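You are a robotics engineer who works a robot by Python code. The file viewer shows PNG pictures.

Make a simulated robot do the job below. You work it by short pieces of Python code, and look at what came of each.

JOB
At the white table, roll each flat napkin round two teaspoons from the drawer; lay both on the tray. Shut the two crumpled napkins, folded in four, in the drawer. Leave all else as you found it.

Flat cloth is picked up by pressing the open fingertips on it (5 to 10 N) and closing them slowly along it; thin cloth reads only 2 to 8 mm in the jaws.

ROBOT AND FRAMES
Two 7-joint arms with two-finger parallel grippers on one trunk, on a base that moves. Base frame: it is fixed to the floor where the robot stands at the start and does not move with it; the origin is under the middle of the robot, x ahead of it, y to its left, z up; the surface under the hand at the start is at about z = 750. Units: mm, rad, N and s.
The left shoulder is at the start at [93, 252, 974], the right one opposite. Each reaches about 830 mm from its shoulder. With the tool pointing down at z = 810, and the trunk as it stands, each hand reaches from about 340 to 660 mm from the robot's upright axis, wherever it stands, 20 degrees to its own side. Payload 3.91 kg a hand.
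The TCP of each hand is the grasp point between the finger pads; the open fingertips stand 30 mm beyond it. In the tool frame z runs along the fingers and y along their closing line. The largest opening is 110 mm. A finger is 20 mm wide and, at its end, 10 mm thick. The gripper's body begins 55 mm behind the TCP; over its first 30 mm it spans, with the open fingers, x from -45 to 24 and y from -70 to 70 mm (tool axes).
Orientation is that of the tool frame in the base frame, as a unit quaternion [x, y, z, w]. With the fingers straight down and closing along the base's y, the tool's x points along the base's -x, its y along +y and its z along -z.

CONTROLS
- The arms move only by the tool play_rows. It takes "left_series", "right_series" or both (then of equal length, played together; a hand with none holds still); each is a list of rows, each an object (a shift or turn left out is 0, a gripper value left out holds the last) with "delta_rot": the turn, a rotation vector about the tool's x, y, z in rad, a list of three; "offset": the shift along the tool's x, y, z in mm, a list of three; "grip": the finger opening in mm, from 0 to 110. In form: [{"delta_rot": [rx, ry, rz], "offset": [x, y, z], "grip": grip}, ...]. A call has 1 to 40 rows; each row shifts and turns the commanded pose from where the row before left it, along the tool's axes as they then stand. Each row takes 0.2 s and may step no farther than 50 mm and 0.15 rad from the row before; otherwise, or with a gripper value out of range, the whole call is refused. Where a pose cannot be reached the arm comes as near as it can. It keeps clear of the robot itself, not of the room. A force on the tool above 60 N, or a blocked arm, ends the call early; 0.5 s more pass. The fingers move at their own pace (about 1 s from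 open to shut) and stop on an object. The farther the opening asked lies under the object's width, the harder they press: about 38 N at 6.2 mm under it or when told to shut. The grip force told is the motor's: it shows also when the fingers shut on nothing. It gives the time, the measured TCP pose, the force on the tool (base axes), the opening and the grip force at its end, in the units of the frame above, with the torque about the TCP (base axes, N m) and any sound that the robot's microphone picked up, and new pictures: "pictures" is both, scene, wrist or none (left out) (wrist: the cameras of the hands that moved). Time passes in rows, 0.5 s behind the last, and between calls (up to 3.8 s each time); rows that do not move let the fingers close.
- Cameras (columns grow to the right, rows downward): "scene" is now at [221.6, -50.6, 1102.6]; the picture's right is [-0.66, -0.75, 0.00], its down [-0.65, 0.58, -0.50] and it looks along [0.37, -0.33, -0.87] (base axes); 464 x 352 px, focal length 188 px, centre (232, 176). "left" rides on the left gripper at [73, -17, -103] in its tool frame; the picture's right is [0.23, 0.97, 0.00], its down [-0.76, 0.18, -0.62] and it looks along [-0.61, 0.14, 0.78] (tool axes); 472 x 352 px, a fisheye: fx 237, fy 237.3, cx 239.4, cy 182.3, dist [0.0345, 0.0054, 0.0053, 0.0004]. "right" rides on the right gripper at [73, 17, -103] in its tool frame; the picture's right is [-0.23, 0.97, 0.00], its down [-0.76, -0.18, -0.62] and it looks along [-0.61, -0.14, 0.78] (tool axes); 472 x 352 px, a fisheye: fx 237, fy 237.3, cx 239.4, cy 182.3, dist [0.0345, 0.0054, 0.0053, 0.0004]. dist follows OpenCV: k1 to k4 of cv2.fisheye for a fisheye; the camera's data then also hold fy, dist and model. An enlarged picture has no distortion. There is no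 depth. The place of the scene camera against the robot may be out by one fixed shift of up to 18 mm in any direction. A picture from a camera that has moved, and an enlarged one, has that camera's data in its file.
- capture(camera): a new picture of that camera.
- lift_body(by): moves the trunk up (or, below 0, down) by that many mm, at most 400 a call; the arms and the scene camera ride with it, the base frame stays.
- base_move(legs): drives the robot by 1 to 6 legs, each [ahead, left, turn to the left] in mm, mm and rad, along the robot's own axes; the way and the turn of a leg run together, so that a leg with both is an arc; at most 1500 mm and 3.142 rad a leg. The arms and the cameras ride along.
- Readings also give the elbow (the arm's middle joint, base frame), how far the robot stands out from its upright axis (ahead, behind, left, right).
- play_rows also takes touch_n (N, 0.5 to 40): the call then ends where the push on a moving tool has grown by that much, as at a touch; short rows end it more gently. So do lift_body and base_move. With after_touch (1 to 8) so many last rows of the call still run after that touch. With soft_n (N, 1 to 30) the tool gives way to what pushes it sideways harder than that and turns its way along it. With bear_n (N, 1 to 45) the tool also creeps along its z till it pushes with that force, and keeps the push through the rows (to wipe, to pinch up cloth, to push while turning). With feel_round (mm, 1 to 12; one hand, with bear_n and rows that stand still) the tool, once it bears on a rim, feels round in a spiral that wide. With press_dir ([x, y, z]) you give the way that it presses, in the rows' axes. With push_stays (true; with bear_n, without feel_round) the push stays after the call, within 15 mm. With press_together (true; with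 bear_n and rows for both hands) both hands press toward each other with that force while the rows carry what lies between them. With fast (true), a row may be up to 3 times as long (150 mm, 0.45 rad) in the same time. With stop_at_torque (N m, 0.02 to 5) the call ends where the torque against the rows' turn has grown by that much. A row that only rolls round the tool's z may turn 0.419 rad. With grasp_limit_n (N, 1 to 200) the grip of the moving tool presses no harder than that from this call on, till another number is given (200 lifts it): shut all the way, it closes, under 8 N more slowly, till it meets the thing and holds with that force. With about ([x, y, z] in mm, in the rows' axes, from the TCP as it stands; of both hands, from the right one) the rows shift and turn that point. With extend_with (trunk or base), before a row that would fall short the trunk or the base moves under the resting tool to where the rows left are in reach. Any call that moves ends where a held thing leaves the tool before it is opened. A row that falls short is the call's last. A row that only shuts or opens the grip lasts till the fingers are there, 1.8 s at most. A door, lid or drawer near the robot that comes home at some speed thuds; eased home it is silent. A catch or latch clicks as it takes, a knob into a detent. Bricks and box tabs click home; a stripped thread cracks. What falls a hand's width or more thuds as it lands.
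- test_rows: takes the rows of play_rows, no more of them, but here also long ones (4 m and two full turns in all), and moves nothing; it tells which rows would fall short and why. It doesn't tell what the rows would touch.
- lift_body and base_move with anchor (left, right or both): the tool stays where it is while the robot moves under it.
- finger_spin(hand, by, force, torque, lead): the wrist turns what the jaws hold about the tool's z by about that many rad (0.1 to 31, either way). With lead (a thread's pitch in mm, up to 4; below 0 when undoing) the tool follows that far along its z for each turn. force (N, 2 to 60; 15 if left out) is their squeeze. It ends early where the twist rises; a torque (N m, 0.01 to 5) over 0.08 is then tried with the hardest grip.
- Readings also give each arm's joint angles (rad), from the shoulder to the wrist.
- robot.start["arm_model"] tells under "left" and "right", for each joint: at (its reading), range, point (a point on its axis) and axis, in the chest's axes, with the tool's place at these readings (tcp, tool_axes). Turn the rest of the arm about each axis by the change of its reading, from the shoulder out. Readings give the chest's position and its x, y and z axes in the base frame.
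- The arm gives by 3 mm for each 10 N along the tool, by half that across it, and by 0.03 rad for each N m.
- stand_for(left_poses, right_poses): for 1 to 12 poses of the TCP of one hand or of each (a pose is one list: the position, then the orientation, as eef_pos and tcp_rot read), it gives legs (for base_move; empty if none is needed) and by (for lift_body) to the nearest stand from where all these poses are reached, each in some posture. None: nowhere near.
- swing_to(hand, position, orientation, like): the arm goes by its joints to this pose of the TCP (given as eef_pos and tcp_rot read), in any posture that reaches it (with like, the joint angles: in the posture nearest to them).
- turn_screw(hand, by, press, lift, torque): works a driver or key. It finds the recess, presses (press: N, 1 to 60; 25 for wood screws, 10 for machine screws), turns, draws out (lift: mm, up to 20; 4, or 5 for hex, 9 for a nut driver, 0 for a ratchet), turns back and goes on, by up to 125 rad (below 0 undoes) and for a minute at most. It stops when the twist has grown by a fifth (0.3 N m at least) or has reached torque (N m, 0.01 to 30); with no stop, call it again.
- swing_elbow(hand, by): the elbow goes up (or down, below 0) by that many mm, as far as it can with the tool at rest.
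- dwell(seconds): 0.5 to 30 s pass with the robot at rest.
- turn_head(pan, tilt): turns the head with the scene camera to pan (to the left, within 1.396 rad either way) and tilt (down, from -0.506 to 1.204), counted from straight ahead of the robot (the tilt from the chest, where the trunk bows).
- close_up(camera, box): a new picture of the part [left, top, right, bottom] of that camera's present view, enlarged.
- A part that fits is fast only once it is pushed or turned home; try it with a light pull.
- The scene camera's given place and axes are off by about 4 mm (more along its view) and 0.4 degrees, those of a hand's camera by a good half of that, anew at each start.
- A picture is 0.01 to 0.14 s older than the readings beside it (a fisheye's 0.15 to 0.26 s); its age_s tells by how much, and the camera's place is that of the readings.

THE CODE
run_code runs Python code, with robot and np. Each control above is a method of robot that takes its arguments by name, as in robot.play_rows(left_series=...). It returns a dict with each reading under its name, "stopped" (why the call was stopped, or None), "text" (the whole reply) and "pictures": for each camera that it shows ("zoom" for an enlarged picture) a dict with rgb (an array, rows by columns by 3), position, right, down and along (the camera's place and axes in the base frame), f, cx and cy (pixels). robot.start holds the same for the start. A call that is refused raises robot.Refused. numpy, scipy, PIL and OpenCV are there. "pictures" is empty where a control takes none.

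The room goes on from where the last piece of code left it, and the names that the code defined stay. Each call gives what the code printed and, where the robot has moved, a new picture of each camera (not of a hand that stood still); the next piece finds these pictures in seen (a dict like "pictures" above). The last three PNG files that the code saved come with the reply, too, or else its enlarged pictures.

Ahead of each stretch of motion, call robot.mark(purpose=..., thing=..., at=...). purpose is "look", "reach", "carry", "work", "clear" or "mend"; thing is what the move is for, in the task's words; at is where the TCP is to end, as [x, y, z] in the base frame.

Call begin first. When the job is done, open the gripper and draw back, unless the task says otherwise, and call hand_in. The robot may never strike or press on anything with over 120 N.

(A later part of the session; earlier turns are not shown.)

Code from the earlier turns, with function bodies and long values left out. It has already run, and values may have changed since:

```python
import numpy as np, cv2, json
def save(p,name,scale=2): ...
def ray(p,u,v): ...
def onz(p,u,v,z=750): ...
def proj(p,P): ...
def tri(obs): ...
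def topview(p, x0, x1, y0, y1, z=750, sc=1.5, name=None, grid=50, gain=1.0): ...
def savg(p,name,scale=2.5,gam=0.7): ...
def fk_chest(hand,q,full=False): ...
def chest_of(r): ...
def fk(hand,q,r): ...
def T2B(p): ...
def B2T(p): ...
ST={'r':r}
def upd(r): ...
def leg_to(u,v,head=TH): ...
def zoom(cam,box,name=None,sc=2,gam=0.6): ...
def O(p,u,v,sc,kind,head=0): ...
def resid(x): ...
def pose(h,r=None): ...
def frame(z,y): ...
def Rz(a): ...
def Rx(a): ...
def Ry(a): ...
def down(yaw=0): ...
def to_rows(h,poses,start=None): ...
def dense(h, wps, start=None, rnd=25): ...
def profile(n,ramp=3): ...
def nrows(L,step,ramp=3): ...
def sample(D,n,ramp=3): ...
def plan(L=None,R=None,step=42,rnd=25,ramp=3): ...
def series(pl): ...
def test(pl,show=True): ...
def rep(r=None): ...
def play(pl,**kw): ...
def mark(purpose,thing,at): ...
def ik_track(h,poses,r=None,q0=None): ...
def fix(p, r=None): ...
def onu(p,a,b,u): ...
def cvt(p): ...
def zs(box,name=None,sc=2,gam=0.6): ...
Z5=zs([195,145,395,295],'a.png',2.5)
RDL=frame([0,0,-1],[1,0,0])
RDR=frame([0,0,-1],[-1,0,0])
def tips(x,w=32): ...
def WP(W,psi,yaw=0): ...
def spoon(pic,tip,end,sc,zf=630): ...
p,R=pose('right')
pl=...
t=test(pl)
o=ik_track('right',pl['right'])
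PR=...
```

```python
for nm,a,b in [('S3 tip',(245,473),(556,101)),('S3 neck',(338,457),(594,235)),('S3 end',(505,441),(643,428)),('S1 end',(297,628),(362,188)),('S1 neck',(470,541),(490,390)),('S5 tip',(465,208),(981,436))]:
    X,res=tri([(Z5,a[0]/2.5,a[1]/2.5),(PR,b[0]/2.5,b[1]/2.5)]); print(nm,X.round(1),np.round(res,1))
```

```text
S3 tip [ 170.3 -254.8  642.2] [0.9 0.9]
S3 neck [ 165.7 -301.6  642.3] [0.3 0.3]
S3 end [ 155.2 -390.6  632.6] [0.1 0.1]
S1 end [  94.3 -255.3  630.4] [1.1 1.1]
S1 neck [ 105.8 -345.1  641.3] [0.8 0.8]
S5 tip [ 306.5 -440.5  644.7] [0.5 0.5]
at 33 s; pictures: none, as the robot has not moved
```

```python
mark("reach","teaspoon",[163.7,-317,663])
pl=plan(R=[([163.7,-317,663],Rz(-0.111)@RDL,24)],step=22)
r=play(pl)
r=upd(robot.play_rows(right_series=[{'grip':0}],pictures='wrist')); rep()
savg(r['pictures']['right'],'a.png',2.5,0.6)
```

```text
t 34.7 stopped None
left [ 40.9 110.2 929.8] z [ 0. -0. -1.] y [ 0.  1. -0.] F [-0.  -0.3 -0.2] open 110.0 gf 0.1 q [ 2.5   0.98 -1.4   2.16  1.93 -1.8   1.23] elb [ -85.  380. 1038.]
right [ 162.9 -316.9  663. ] z [-0.  0. -1.] y [ 0.99 -0.11 -0.  ] F [-0.3 -0.4  0. ] open 4.8 gf 38.2 q [ 1.54  0.57 -0.99  1.71  1.03 -1.78  2.6 ] elb [ -43. -542.  803.]
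>> right joints allow a turn about the tool's z of: [0.524, -5.76]
at 35 s; pictures: scene, right, a.png
```

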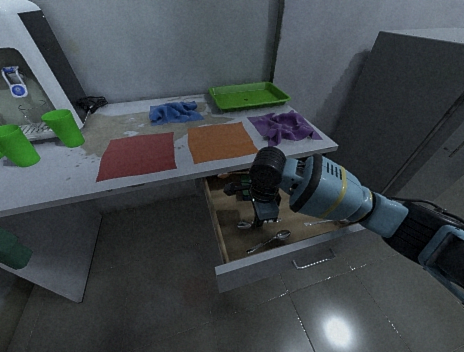

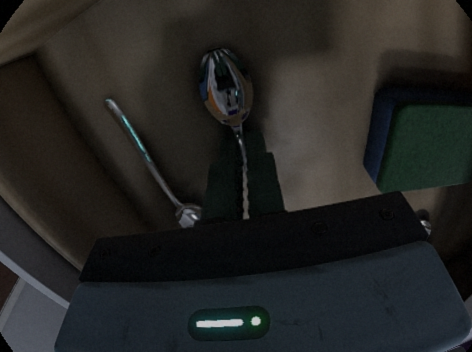

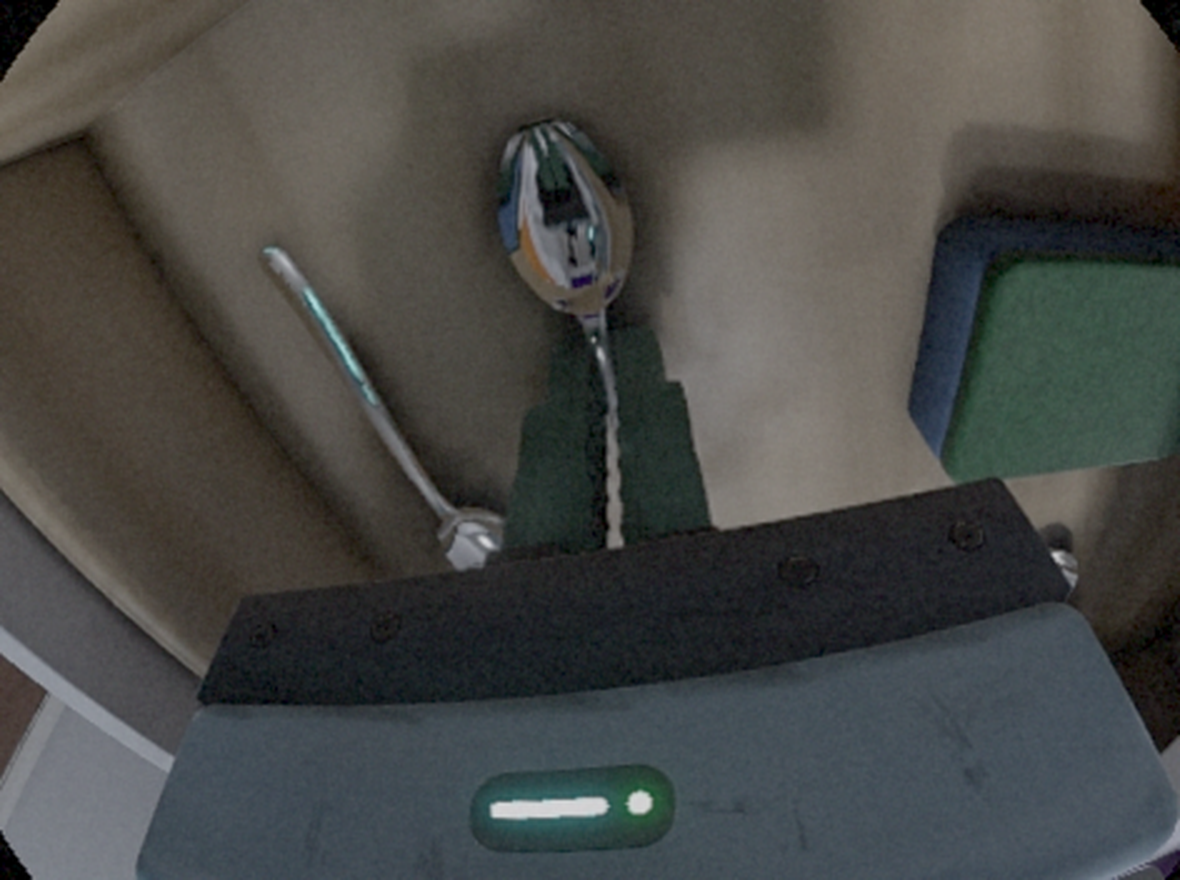

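```python
p,R=pose('right')
pl=plan(R=[(p+[0,0,55],R),([185,-335,790],Rz(1.1)@RDL),([230,-362,822],Rz(2.2)@RDL),([268,-386,830],RDR)],rnd=30,step=46)
t=test(pl); print(len(pl['right']))
o=ik_track('right',pl['right']); print(np.array([list(q)+[e] for q,e in o])[::5].round(2))
if 'every row' in t['text']:
    mark("carry","teaspoon to the orange napkin",[408,-283,830])
    r=play(pl); rep()
    if not r['stopped']:
        r=upd(robot.base_move(legs=[leg_to(-240,-30)])); rep()
        print(B2T([*r['robot x, y, heading'][:2],0]),r['robot x, y, heading'][2])
        savg(r['pictures']['scene'],'a.png',2.5,0.6)
```

```text
every row is in reach
28
[[ 1.55  0.58 -0.99  1.72  1.05 -1.8   2.6   0.  ]
 [ 1.72  0.61 -1.    1.74  1.2  -1.88  2.18  0.  ]
 [ 1.85  0.63 -1.05  1.7   1.3  -1.9   1.49  0.  ]
 [ 1.94  0.62 -1.08  1.58  1.33 -1.89  0.74  0.  ]
 [ 2.01  0.61 -1.12  1.44  1.35 -1.87 -0.04  0.  ]
 [ 2.06  0.58 -1.15  1.29  1.35 -1.85 -0.8   0.  ]]
t 40.7 stopped None
left [ 40.9 110.2 929.8] z [ 0. -0. -1.] y [ 0.  1. -0.] F [ 0.  -0.2 -0.5] open 110.0 gf 0.0 q [ 2.5   0.98 -1.4   2.15  1.93 -1.81  1.23] elb [ -84.  380. 1037.]
right [ 268.9 -385.2  830.2] z [ 0.   -0.01 -1.  ] y [-1. -0. -0.] F [-1.7 -0.7 -1. ] open 4.8 gf 38.1 q [ 2.15  0.59 -1.3   1.26  1.44 -1.78 -0.92] elb [  11. -543.  962.]
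>> right joints allow a turn about the tool's z of: [4.014, -2.094]
t 42.9 stopped None
left [181.2 210.4 929.9] z [ 0. -0. -1.] y [ 0.01  1.   -0.  ] F [-0.3 -0.2  0.1] open 110.0 gf 0.1 q [ 2.5   0.98 -1.4   2.15  1.93 -1.81  1.23] elb [  57.  482. 1037.]
right [ 405.9 -286.4  829.9] z [ 0.   -0.01 -1.  ] y [-1.    0.01 -0.  ] F [-1.6 -0.9 -1.1] open 4.8 gf 37.6 q [ 2.15  0.59 -1.3   1.26  1.44 -1.78 -0.92] elb [ 147. -443.  962.]
[-234.68069926  -29.9536207     0.        ] -0.178
at 43 s; pictures: scene, right, left, a.png
```

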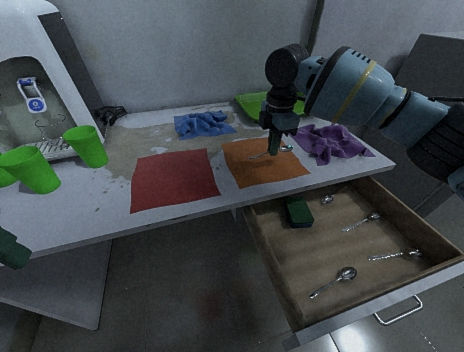

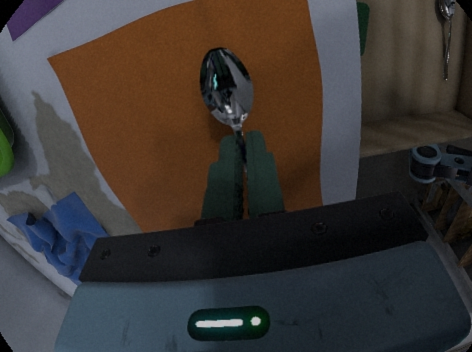

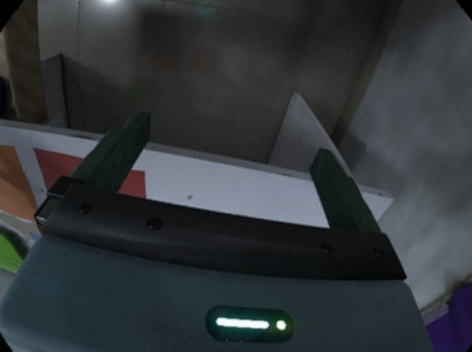

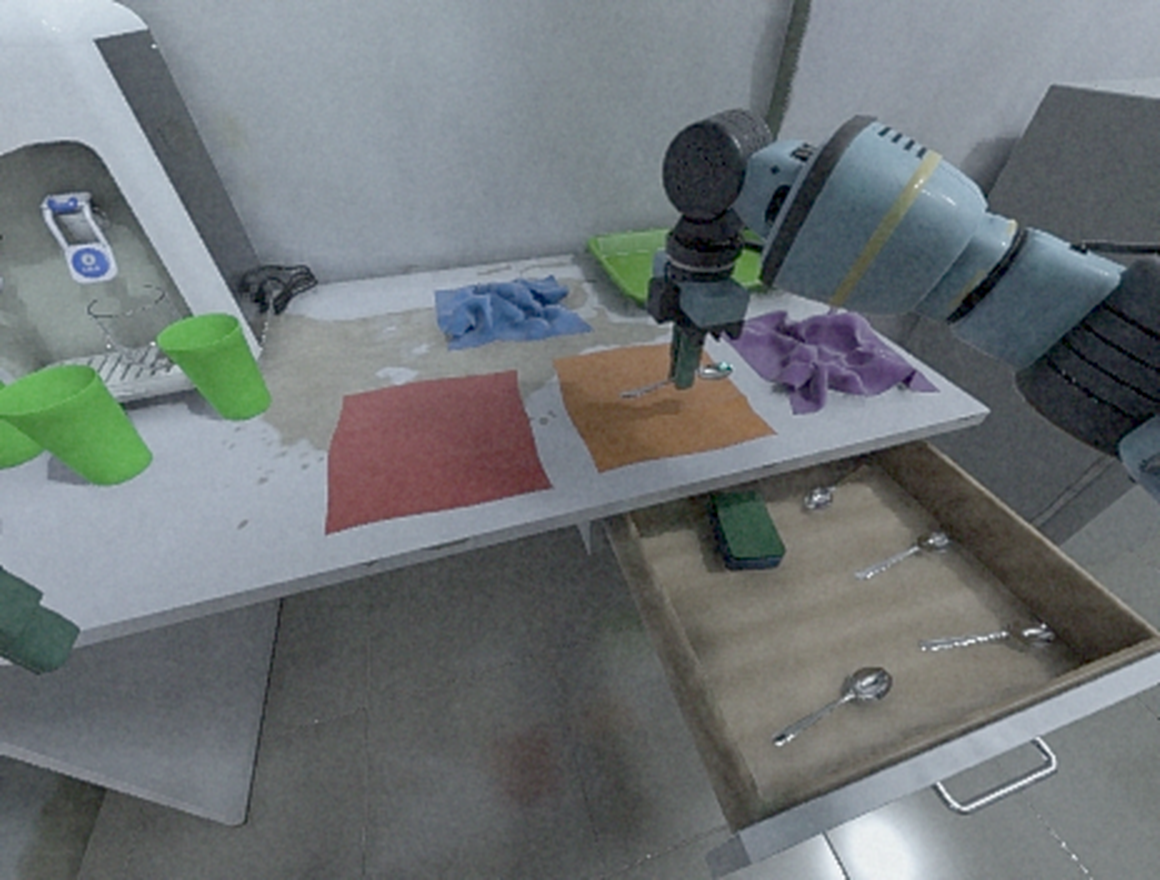

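```python
PR=cvt(seen['right']); PS=cvt(fix(seen['scene']))
topview(PR,260,620,-450,-120,z=756,sc=2.5,name='a.png',gain=1.8)
Zs=zs([110,95,400,230]); topview(Zs,260,900,-700,200,z=756,sc=1.4,name='b.png',gain=1.6)
```

```text
at 43 s; pictures: a.png, b.png
```

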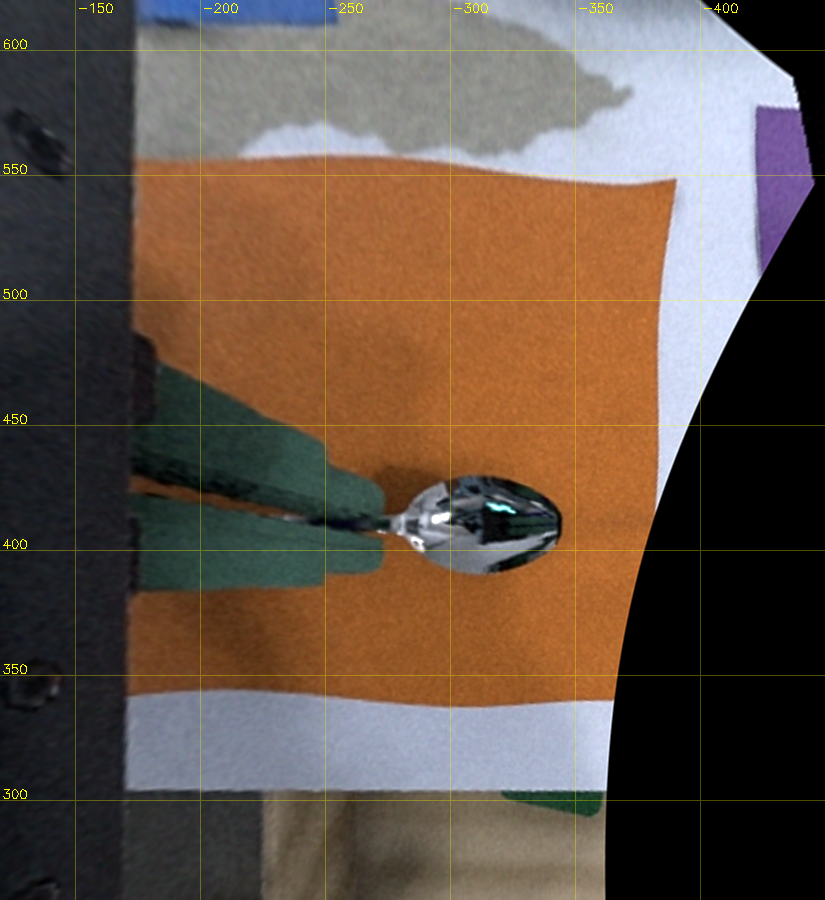

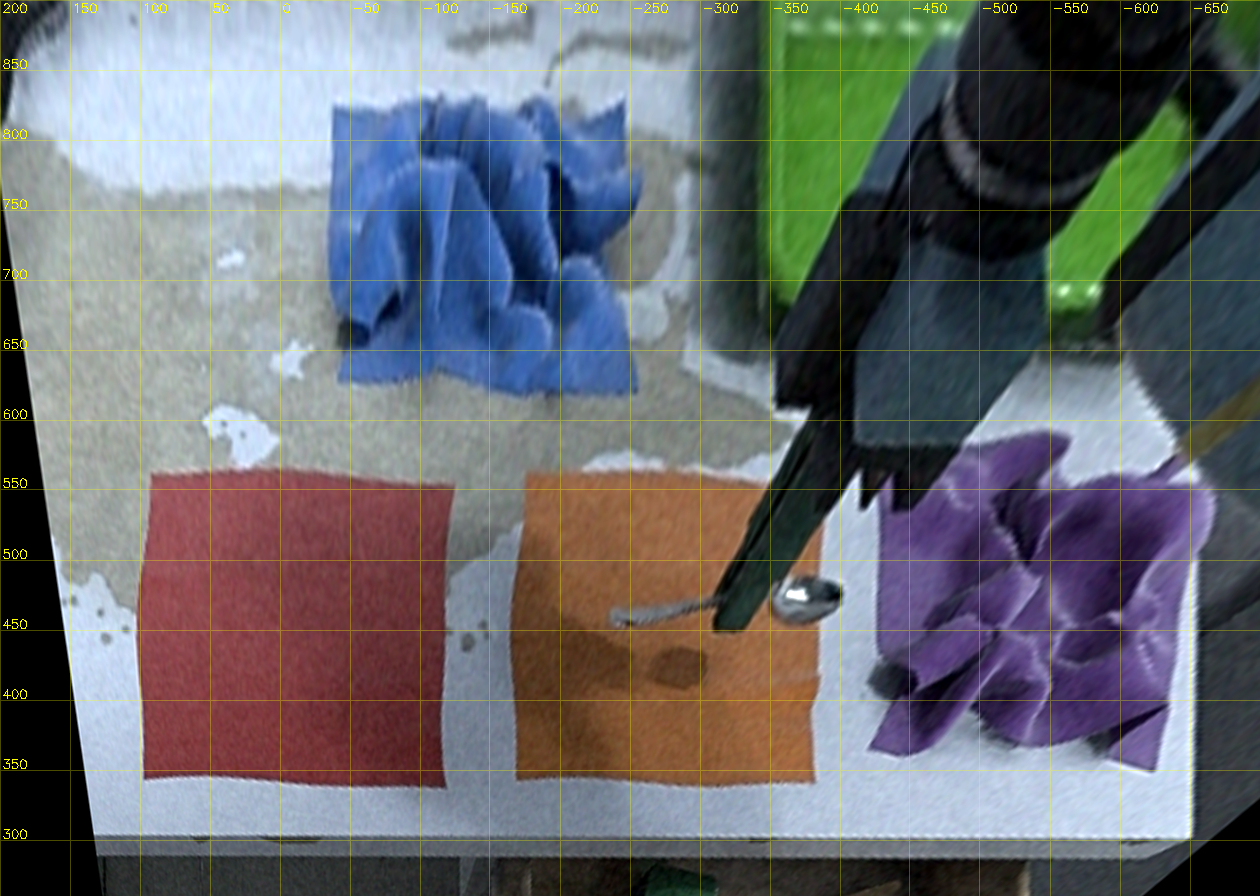

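```python
mark("carry","teaspoon onto the orange napkin",[407,-281,789])
r=play(plan(R=[([407,-281,798],RDR)],step=20))
p,R=pose('right')
r=play({'right':[(np.array([407,-281,z]),RDR) for z in np.arange(p[2]-3,782,-3)]},touch_n=2.5,pictures='wrist'); rep()
savg(r['pictures']['right'],'a.png',2,0.6)
```

```text
t 45.4 stopped stopped in row 5 (right hand): the force on the tool changed by as much as was asked; the commanded pose now lies on the row's line, as far along as the tool got
left [181.1 210.6 929.9] z [ 0. -0. -1.] y [ 0.01  1.   -0.  ] F [ 0.1 -0.2  0.1] open 110.0 gf 0.0 q [ 2.5   0.98 -1.4   2.15  1.93 -1.81  1.23] elb [  57.  482. 1037.]
right [ 406.8 -281.3  786. ] z [-0.  0. -1.] y [-1. -0.  0.] F [0.1 0.  1.1] open 4.8 gf 37.8 q [ 2.07  0.59 -1.31  1.27  1.4  -1.71 -0.92] elb [ 146. -442.  939.]
>> right joints allow a turn about the tool's z of: [4.014, -2.094]
>> stopped in row 5 (right hand): the force on the tool changed by as much as was asked; the commanded pose now lies on the row's line, as far along as the tool got
at 45 s; pictures: scene, right, a.png
```

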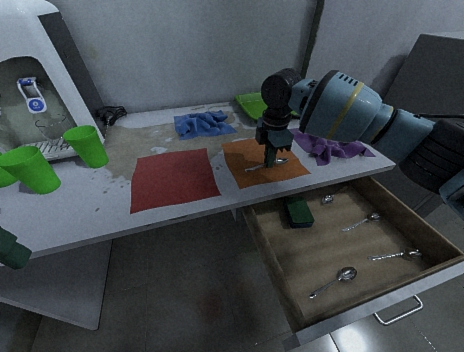

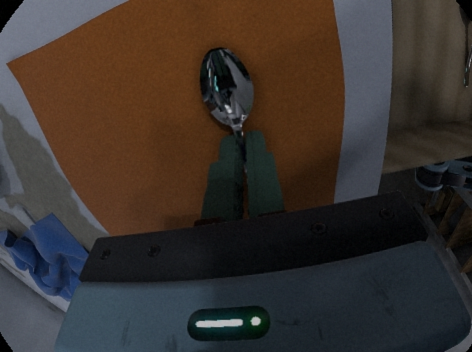

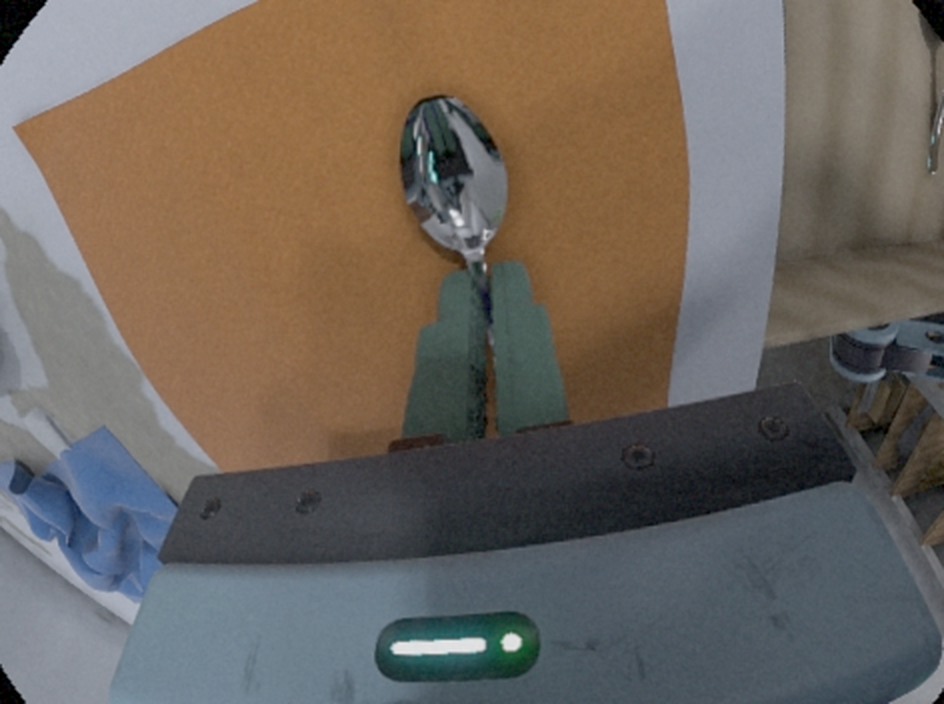

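```python
Zd=zs([290,190,450,310],'b.png',2.5)
p,R=pose('right')
Q4=Rz(0.06)@RDR
pl=plan(R=[(p+[0,0,28],R,24),([290,-420,826],R),([213,-505,800],Q4),([213,-518,725],Q4,24)],rnd=28,step=45)
pl['right']=[(p,R,22)]+pl['right']
t=test(pl)
if 'every row' in t['text']:
    mark("reach","second teaspoon",[213,-518,725])
    r=play(pl,pictures='wrist'); rep()
    PR=cvt(r['pictures']['right']); savg(PR,'a.png',2.5,0.6)
```

```text
every row is in reach
t 48.6 stopped None
left [181.3 210.5 929.9] z [ 0. -0. -1.] y [ 0.01  1.   -0.  ] F [-0.  -0.3 -0.1] open 110.0 gf 0.0 q [ 2.5   0.98 -1.4   2.15  1.93 -1.81  1.23] elb [  57.  482. 1037.]
right [ 212.1 -518.6  726. ] z [-0.   -0.01 -1.  ] y [-1.   -0.05  0.  ] F [-0.1 -0.   0. ] open 24.8 gf 0.0 q [ 1.79  1.45 -1.28  1.85  1.48 -1.46 -1.23] elb [ -80. -608.  953.]
>> right joints allow a turn about the tool's z of: [4.189, -1.745]
at 49 s; pictures: scene, right, b.png, a.png
```

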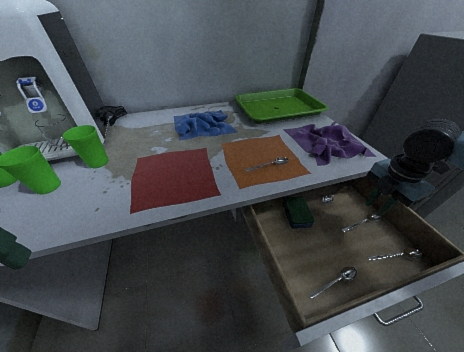

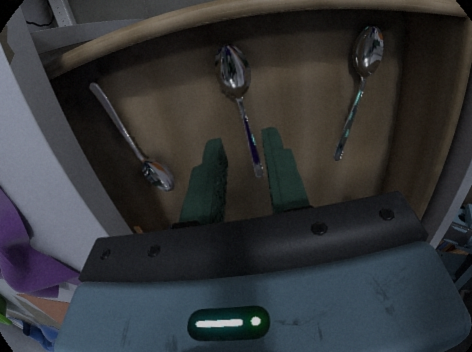

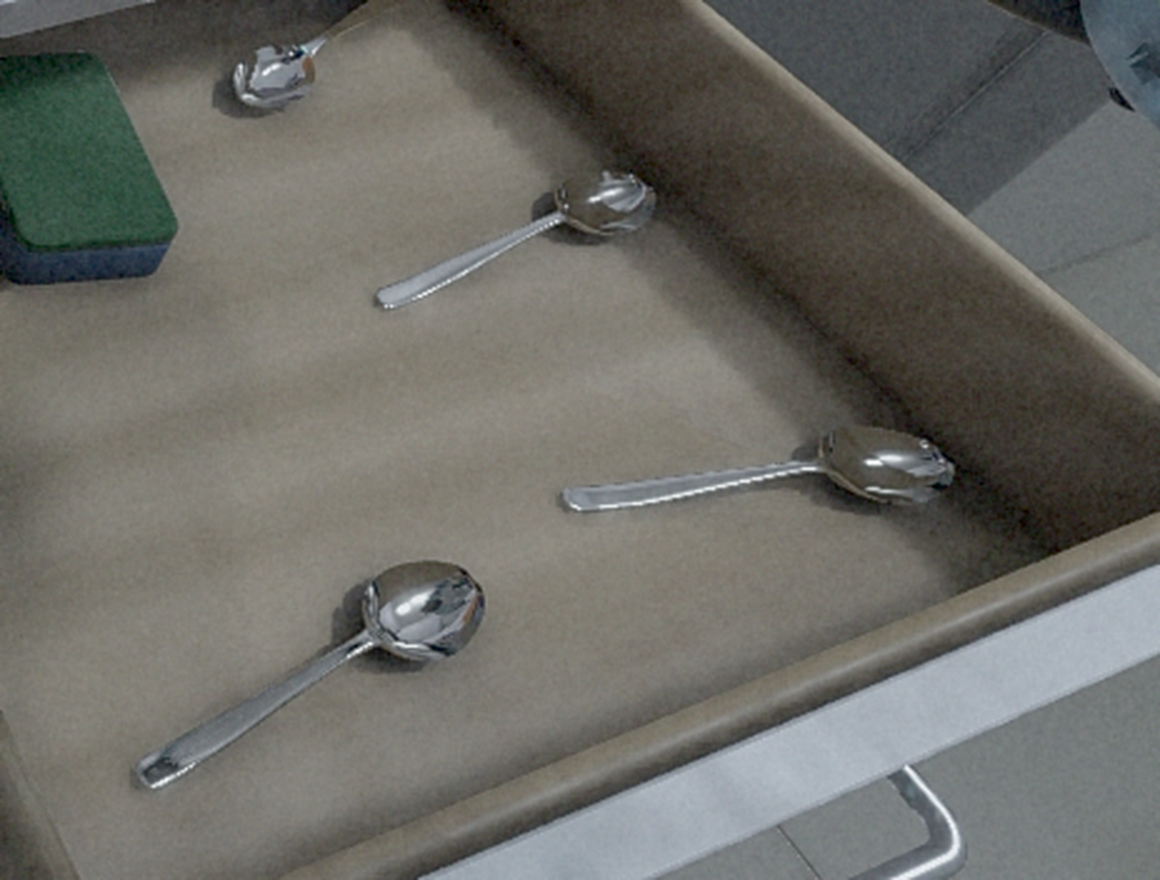

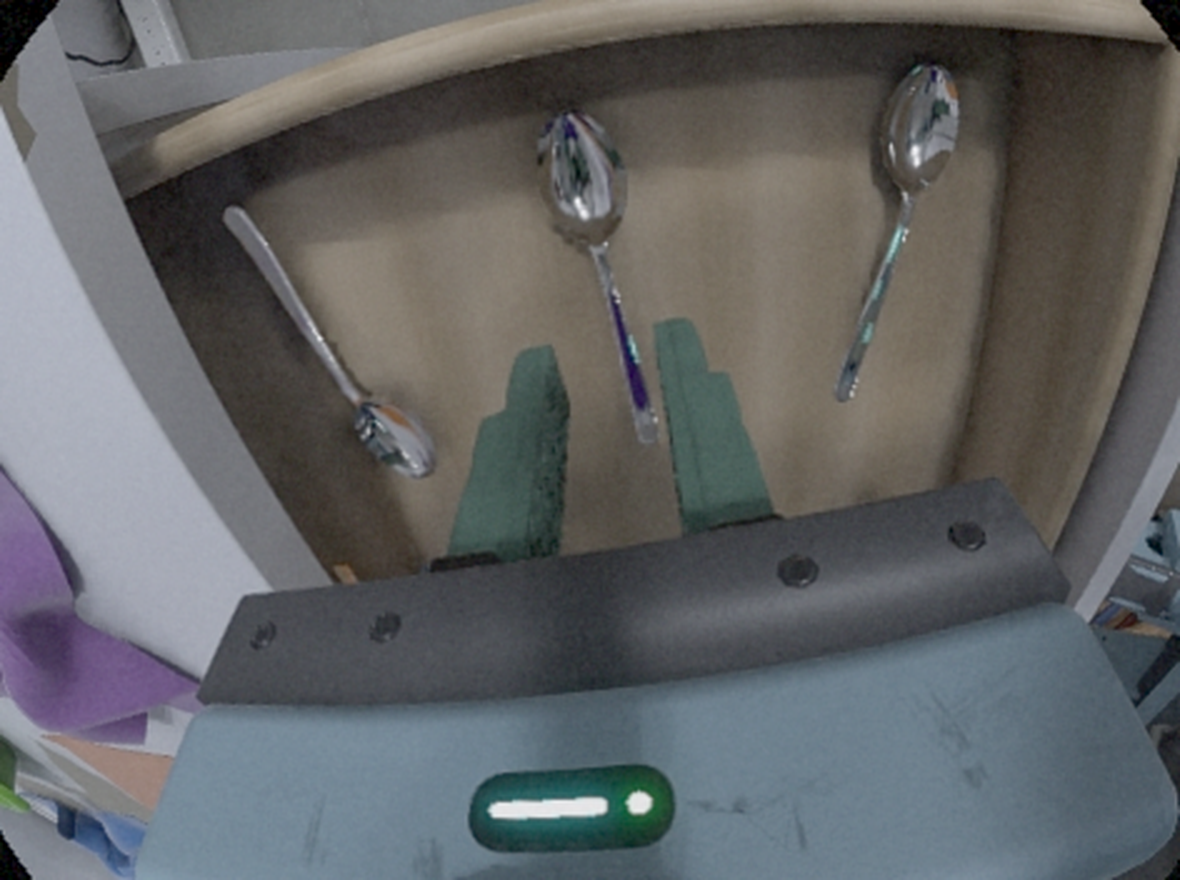

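```python
def sp_grasp(pic,tip,end,sc=2.5):
    a=onz(pic,tip[0]/sc,tip[1]/sc,642); b=onz(pic,end[0]/sc,end[1]/sc,632); d=(b-a)[:2]; L=np.linalg.norm(d); d/=L
    g=a[:2]+62.5*d; yaw=np.arctan2(d[1],d[0])-np.pi/2
    print('tip',a.round(1),'end',b.round(1),'L',L.round(1),'grasp',g.round(1),'yaw',yaw.round(3)); return g,yaw
g4,y4=sp_grasp(PR,(569,112),(649,442)); g2,y2=sp_grasp(PR,(934,65),(843,402))
sp_grasp(Zd,(655,196),(376,301)); sp_grasp(Zd,(955,472),(562,499)); g1,y1=sp_grasp(Zd,(475,580),(140,781))
Q4=Rz(y4)@RDR
mark("reach","second teaspoon",[*g4,663])
r=play(plan(R=[([*g4,662.5],Q4,24)],step=22))
r=upd(robot.play_rows(right_series=[{'grip':0}],pictures='wrist')); rep()
savg(r['pictures']['right'],'a.png',2,0.6)
if 3<r['right_opening']<8 and not r['stopped']:
    p,R=pose('right')
    mark("carry","second teaspoon to the orange napkin",[407,-281,812])
    pl=plan(R=[(p+[-4,8,75],R),([232,-462,822],R),([360,-320,830],RDR),([407,-281,812],RDR)],rnd=28,step=42)
    if 'every row' in test(pl)['text']:
        r=play(pl,pictures='both'); rep(); PR=cvt(r['pictures']['right'])
        zoom('right',[150,20,310,180],'b.png',2)
        zs([235,135,315,195],'c.png',2)
```

```text
tip [ 210.8 -576.   642. ] end [ 204.1 -441.8  632. ] L 134.4 grasp [ 207.7 -513.6] yaw 0.05
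tip [  94.3 -580.9  642. ] end [ 120.4 -448.3  632. ] L 135.1 grasp [ 106.4 -519.6] yaw -0.194
tip [ 212.  -573.5  642. ] end [ 209.7 -437.3  632. ] L 136.2 grasp [ 211. -511.] yaw 0.017
tip [  90.2 -576.5  642. ] end [ 125.5 -445.2  632. ] L 135.9 grasp [ 106.4 -516.1] yaw -0.262
tip [ 110.6 -388.1  642. ] end [  94.6 -252.4  632. ] L 136.7 grasp [ 103.3 -326. ] yaw 0.117
t 50.8 stopped None
left [181.2 210.5 929.9] z [ 0. -0. -1.] y [ 0.01  1.   -0.  ] F [ 0.  -0.1 -0.2] open 110.0 gf 0.1 q [ 2.5   0.98 -1.4   2.15  1.93 -1.81  1.23] elb [  57.  482. 1037.]
right [ 207.9 -513.   662.7] z [-0.  0. -1.] y [-1.   -0.06  0.  ] F [ 0.  -0.1  0.4] open 4.4 gf 38.2 q [ 1.68  1.42 -1.33  1.83  1.42 -1.3  -1.21] elb [ -74. -605.  938.]
>> right joints allow a turn about the tool's z of: [4.189, -1.745]
every row is in reach
t 53.7 stopped None
left [181.3 210.5 929.8] z [ 0. -0. -1.] y [ 0.01  1.   -0.  ] F [ 0.2 -0.1 -0.3] open 110.0 gf 0.1 q [ 2.5   0.97 -1.4   2.15  1.93 -1.81  1.23] elb [  57.  482. 1037.]
right [ 406.9 -281.5  812.2] z [ 0.01  0.   -1.  ] y [-1.    0.   -0.01] F [ 0.1 -0.2 -0.1] open 4.4 gf 37.8 q [ 2.1   0.59 -1.27  1.27  1.4  -1.76 -0.92] elb [ 148. -441.  948.]
>> right joints allow a turn about the tool's z of: [4.014, -2.094]
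at 54 s; pictures: scene, right, a.png, b.png, c.png
```

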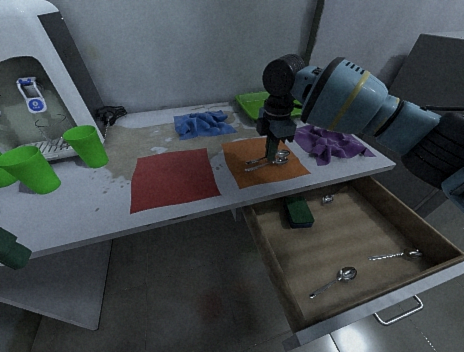

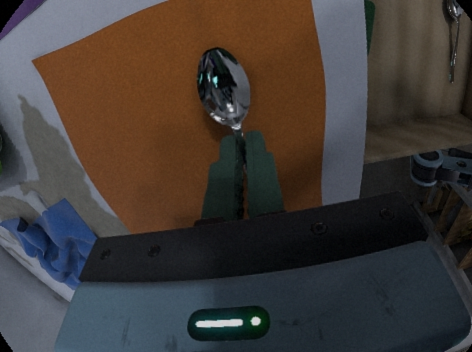

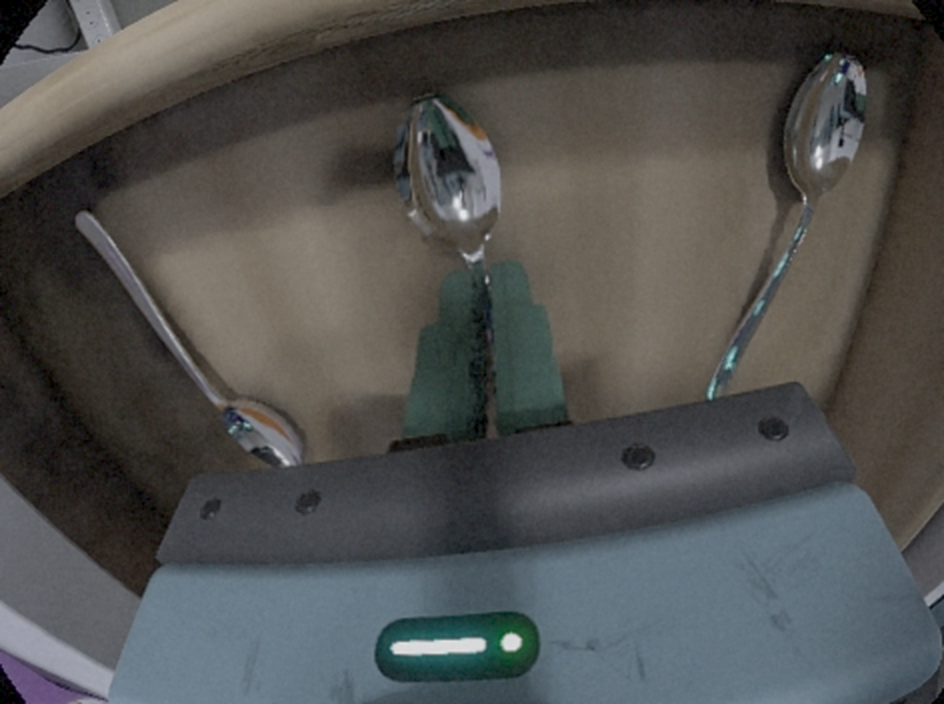

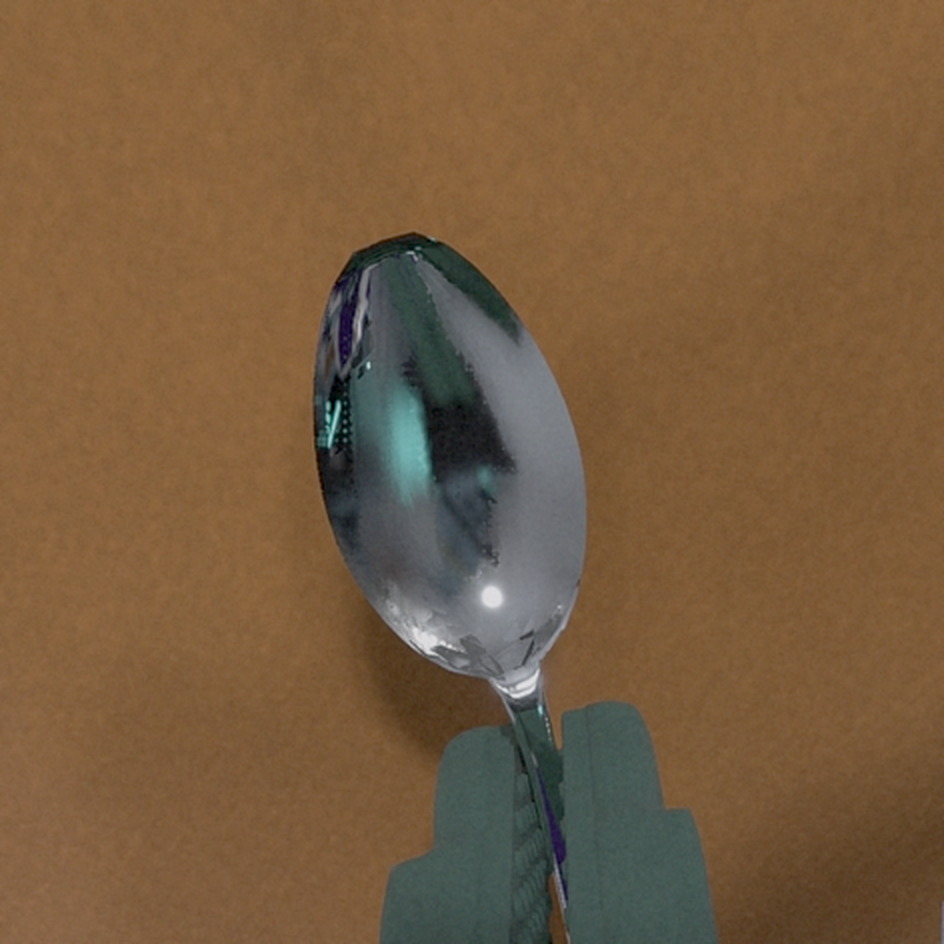

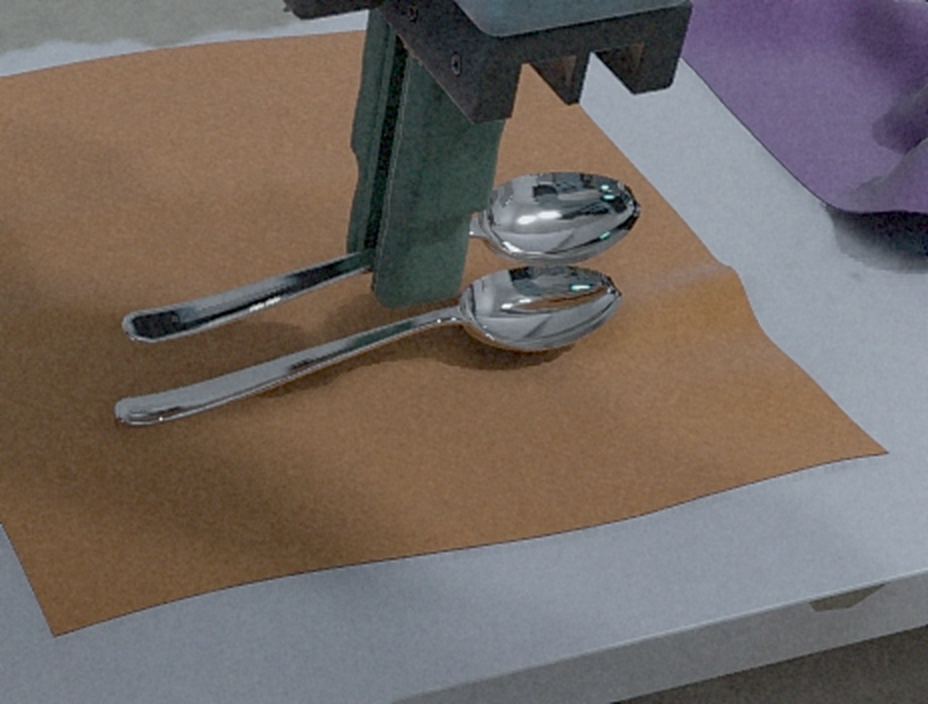

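```python
mark("carry","second teaspoon onto the first",[406,-281,794])
r=play({'right':[(np.array([406.2,-281,z]),RDR) for z in (808,803,800,798,796,794,792,790)]},touch_n=2); rep()
p,R=pose('right')
Q2=Rz(-0.21)@RDR
# lean the hand a little toward the table so that its body clears the drawer's front
Q2=Q2@Rx(0.0)
mark("clear","teaspoons on the orange napkin",p+[0,0,28])
pl={'right':[(p,R,12),(p,R,20)]+plan(R=[(p+[0,0,28],R,22),([260,-400,826],R),([112,-512,800],Q2),([107,-519,735],Q2,24)],rnd=28,step=45)['right']}
if 'every row' in test(pl)['text']:
    r=play({'right':pl['right'][:2]})
    mark("reach","third teaspoon",[107,-519,735])
    r=play({'right':pl['right'][2:]},pictures='both'); rep()
    PR=cvt(r['pictures']['right']); savg(PR,'a.png',2.5,0.6)
    zs([235,135,315,195],'c.png',2)
```

```text
t 55.6 stopped stopped in row 7 (right hand): the force on the tool changed by as much as was asked; the commanded pose now lies on the row's line, as far along as the tool got
left [181.2 210.5 929.9] z [ 0. -0. -1.] y [ 0.01  1.   -0.  ] F [-0.1 -0.5 -0.3] open 110.0 gf 0.1 q [ 2.5   0.98 -1.4   2.15  1.93 -1.81  1.23] elb [  57.  482. 1037.]
right [ 406.5 -280.6  796.1] z [-0.01 -0.01 -1.  ] y [-1.    0.    0.01] F [-0.   0.1  0.6] open 4.4 gf 37.9 q [ 2.08  0.58 -1.28  1.26  1.39 -1.74 -0.92] elb [ 147. -440.  941.]
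>> right joints allow a turn about the tool's z of: [4.014, -2.094]
>> stopped in row 7 (right hand): the force on the tool changed by as much as was asked; the commanded pose now lies on the row's line, as far along as the tool got
every row is in reach
t 59.8 stopped None
left [181.3 210.5 929.8] z [ 0. -0. -1.] y [ 0.01  1.   -0.  ] F [ 0.1 -0.1 -0.3] open 110.0 gf 0.0 q [ 2.5   0.98 -1.4   2.16  1.93 -1.8   1.23] elb [  57.  482. 1037.]
right [ 106.6 -518.4  732.4] z [ 0.  0. -1.] y [-0.98  0.21  0.  ] F [0.2 0.1 0.1] open 23.6 gf 0.0 q [ 1.79  1.78 -1.38  2.18  1.51 -1.33 -0.94] elb [-178. -613.  996.]
>> right joints allow a turn about the tool's z of: [3.84, -1.92]
at 60 s; pictures: scene, right, a.png, c.png
```

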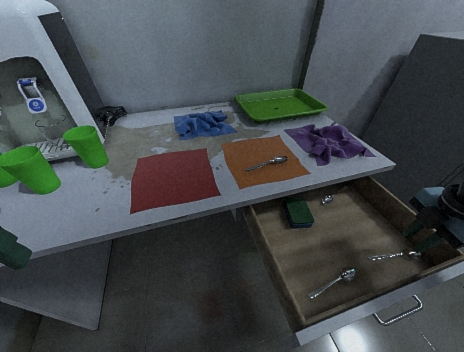

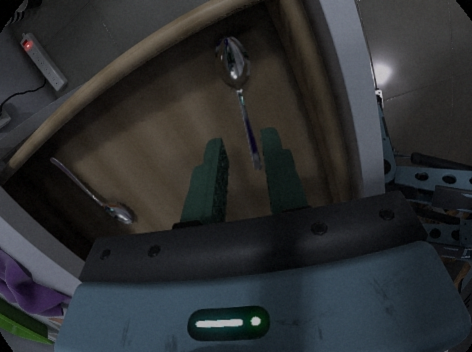

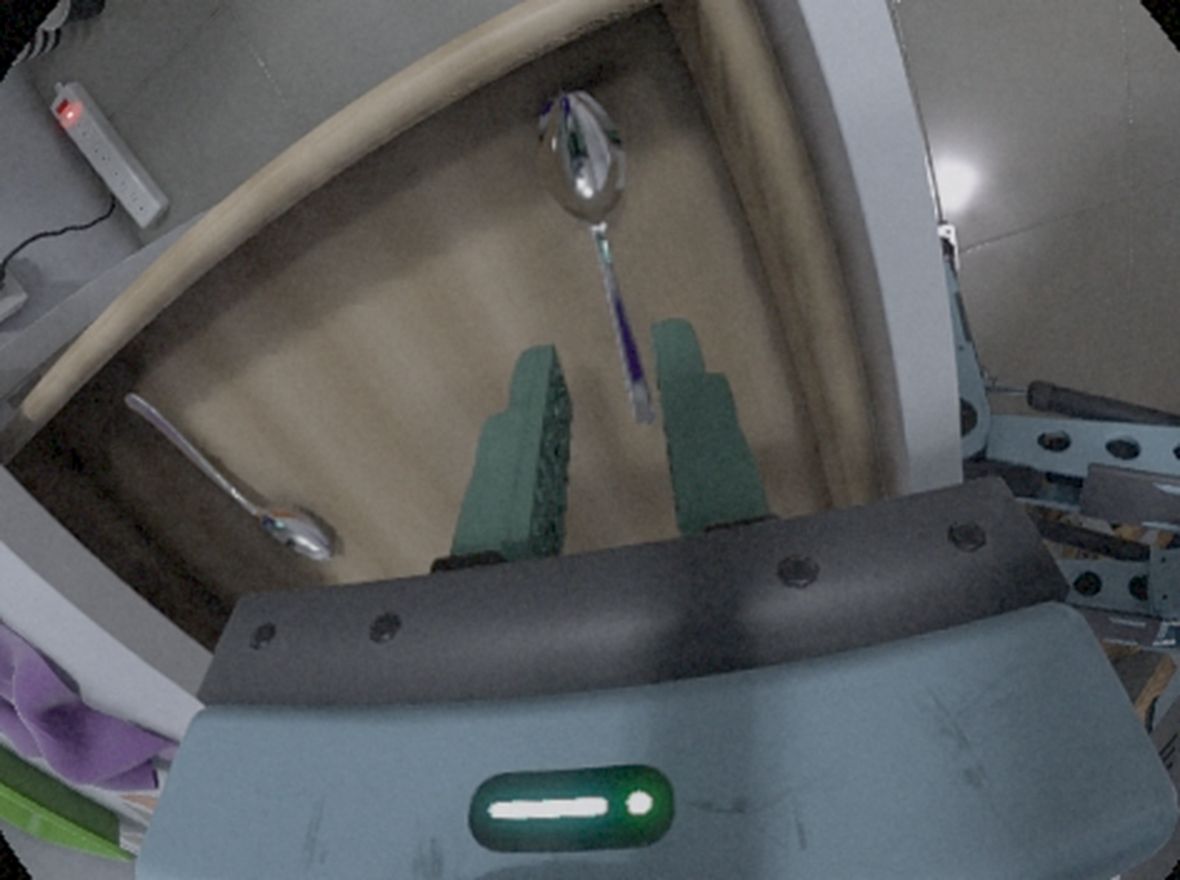

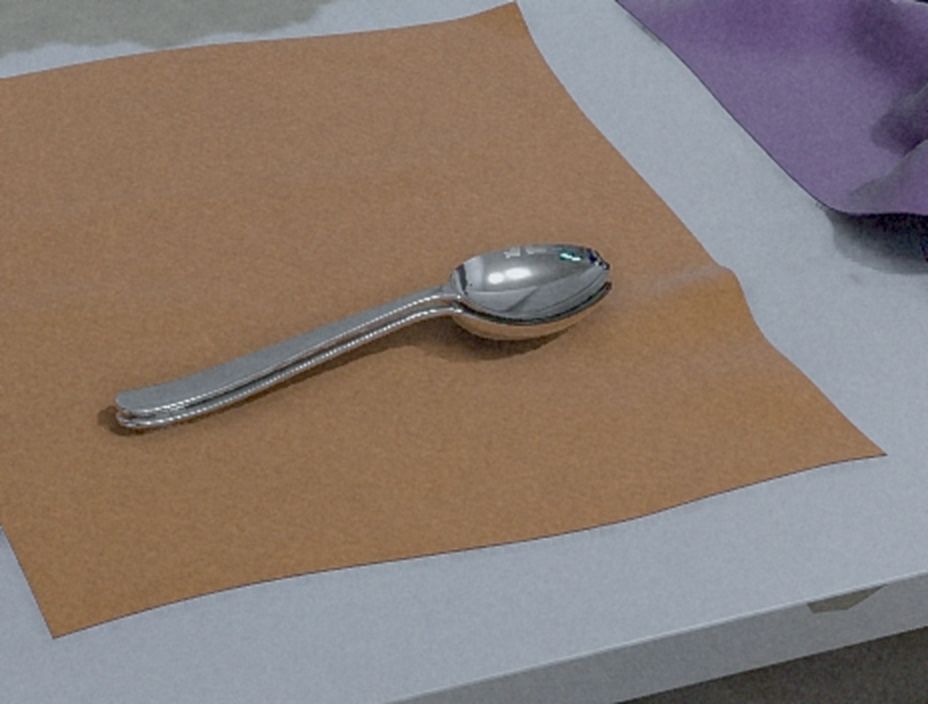

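```python
p,R=pose('right')
for a,b in [(1000,478),(243,597),(1070,588),(198,698),(1068,603),(205,710),(1175,800),(137,870)]:
    o,d=ray(PR,a/2.5,b/2.5); o=R.T@(o-p); d=R.T@d
    print((a,b),'z=-55',(o+d*(-55-o[2])/d[2]).round(1),'x=24',(o+d*(24-o[0])/d[0]).round(1))
for a,b in [(905,490),(960,480),(850,150),(915,150)]: print([onz(PR,a/2.5,b/2.5,z).round(1) for z in (718,724)])
for a,b in [(420,878),(1158,565),(1158,658)]: print([onz(Zd,a/2.5,b/2.5,z).round(1) for z in (718,724)])
g2,y2=sp_grasp(PR,(570,91),(647,422))
```

```text
(1000, 478) z=-55 [ 21.1  56.2 -55. ] x=24 [ 24.   54.1 -57.6]
(243, 597) z=-55 [ 21.8 -50.4 -55. ] x=24 [ 24.  -47.6 -57. ]
(1070, 588) z=-55 [ -9.9  79.1 -55. ] x=24 [ 24.   53.8 -74.5]
(198, 698) z=-55 [ -8.6 -90.  -55. ] x=24 [ 24.  -47.5 -74.1]
(1068, 603) z=-55 [-14.8  80.7 -55. ] x=24 [ 24.   52.6 -76.1]
(205, 710) z=-55 [-13.8 -92.7 -55. ] x=24 [ 24.  -45.2 -75.8]
(1175, 800) z=-55 [-350.8  325.8  -55. ] x=24 [ 24.   53.  -97.4]
(137, 870) z=-55 [-336.7 -510.9  -55. ] x=24 [ 24.  -46.7 -97.2]
[array([  39.5, -451.9,  718. ]), array([  41.3, -458.8,  724. ])]
[array([  21.5, -447.2,  718. ]), array([  24.2, -454.4,  724. ])]
[array([  36.4, -550.6,  718. ]), array([  38.3, -552.5,  724. ])]
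[array([  22.4, -546.2,  718. ]), array([  25.1, -548.3,  724. ])]
[array([  45.4, -269.5,  718. ]), array([  45.1, -266.2,  724. ])]
[array([  44.1, -520.2,  718. ]), array([  43.9, -513.2,  724. ])]
[array([  27.2, -493.8,  718. ]), array([  27.2, -487.1,  724. ])]
tip [  87.9 -578.3  642. ] end [ 117.8 -446.9  632. ] L 134.7 grasp [ 101.8 -517.3] yaw -0.224
at 60 s; pictures: none, as the robot has not moved
```

```python
def lean(Q,a): return Q@Rx(-a)     # tips the fingers toward tool +y
def tcp_for(tip,Q,d=30): return np.array(tip,float)-d*Q[:,2]
Q2=lean(Rz(y2)@RDR,0.07); print(Q2[:,2])
T=tcp_for([g2[0]-0.5,g2[1],632.5],Q2)
mark("reach","third teaspoon",T)
r=play(plan(R=[(T+[4,0,35],Q2,22),(T,Q2,22)],step=20))
r=upd(robot.play_rows(right_series=[{'grip':0}],pictures='wrist')); rep()
savg(r['pictures']['right'],'a.png',2,0.6)
QR=Rz(-0.03)@RDR
if 3<r['right_opening']<8 and not r['stopped']:
    p,R=pose('right')
    mark("carry","third teaspoon to the red napkin",[407,-15,788])
    pl=plan(R=[(p+[6,8,75],R),([160,-420,826],R),([370,-70,832],QR),([407,-15,815],QR),([407,-15,796],QR)],rnd=28,step=45)
    if 'every row' in test(pl)['text']:
        r=play(pl); p,R=pose('right')
        r=play({'right':[(np.array([407,-15,z]),QR) for z in np.arange(p[2]-2.5,781,-2.5)]},touch_n=2.5,pictures='both'); rep()
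        PR=cvt(r['pictures']['right']); savg(PR,'b.png',2,0.6)
```

```text
[-0.06819488  0.01553897 -0.997551  ]
t 62.1 stopped None
left [181.2 210.5 929.9] z [ 0. -0. -1.] y [ 0.01  1.   -0.  ] F [0.2 0.  0. ] open 110.0 gf 0.0 q [ 2.5   0.98 -1.4   2.16  1.93 -1.8   1.23] elb [  57.  482. 1037.]
right [ 103.7 -517.8  662.6] z [-0.06  0.01 -1.  ] y [-0.97  0.22  0.06] F [0.3 0.1 0.4] open 4.4 gf 37.7 q [ 1.67  1.68 -1.47  2.09  1.44 -1.21 -0.92] elb [-149. -615.  980.]
>> right joints allow a turn about the tool's z of: [3.84, -2.094]
every row is in reach
t 68.1 stopped stopped in row 6 (right hand): the force on the tool changed by as much as was asked; the commanded pose now lies on the row's line, as far along as the tool got
left [181.2 210.5 929.9] z [ 0. -0. -1.] y [ 0.01  1.   -0.  ] F [ 0.1 -0.3 -0.5] open 110.0 gf 0.1 q [ 2.5   0.98 -1.4   2.16  1.93 -1.8   1.23] elb [  57.  482. 1038.]
right [406.7 -15.3 786.2] z [ 0.   -0.01 -1.  ] y [-1.    0.03 -0.  ] F [-0.1 -0.2  0.7] open 4.4 gf 38.6 q [ 2.16 -0.07 -1.42  0.8   1.41 -1.65 -0.68] elb [ 185. -228.  959.]
>> right joints allow a turn about the tool's z of: [3.665, -2.269]
>> stopped in row 6 (right hand): the force on the tool changed by as much as was asked; the commanded pose now lies on the row's line, as far along as the tool got
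at 68 s; pictures: scene, right, a.png, b.png
```

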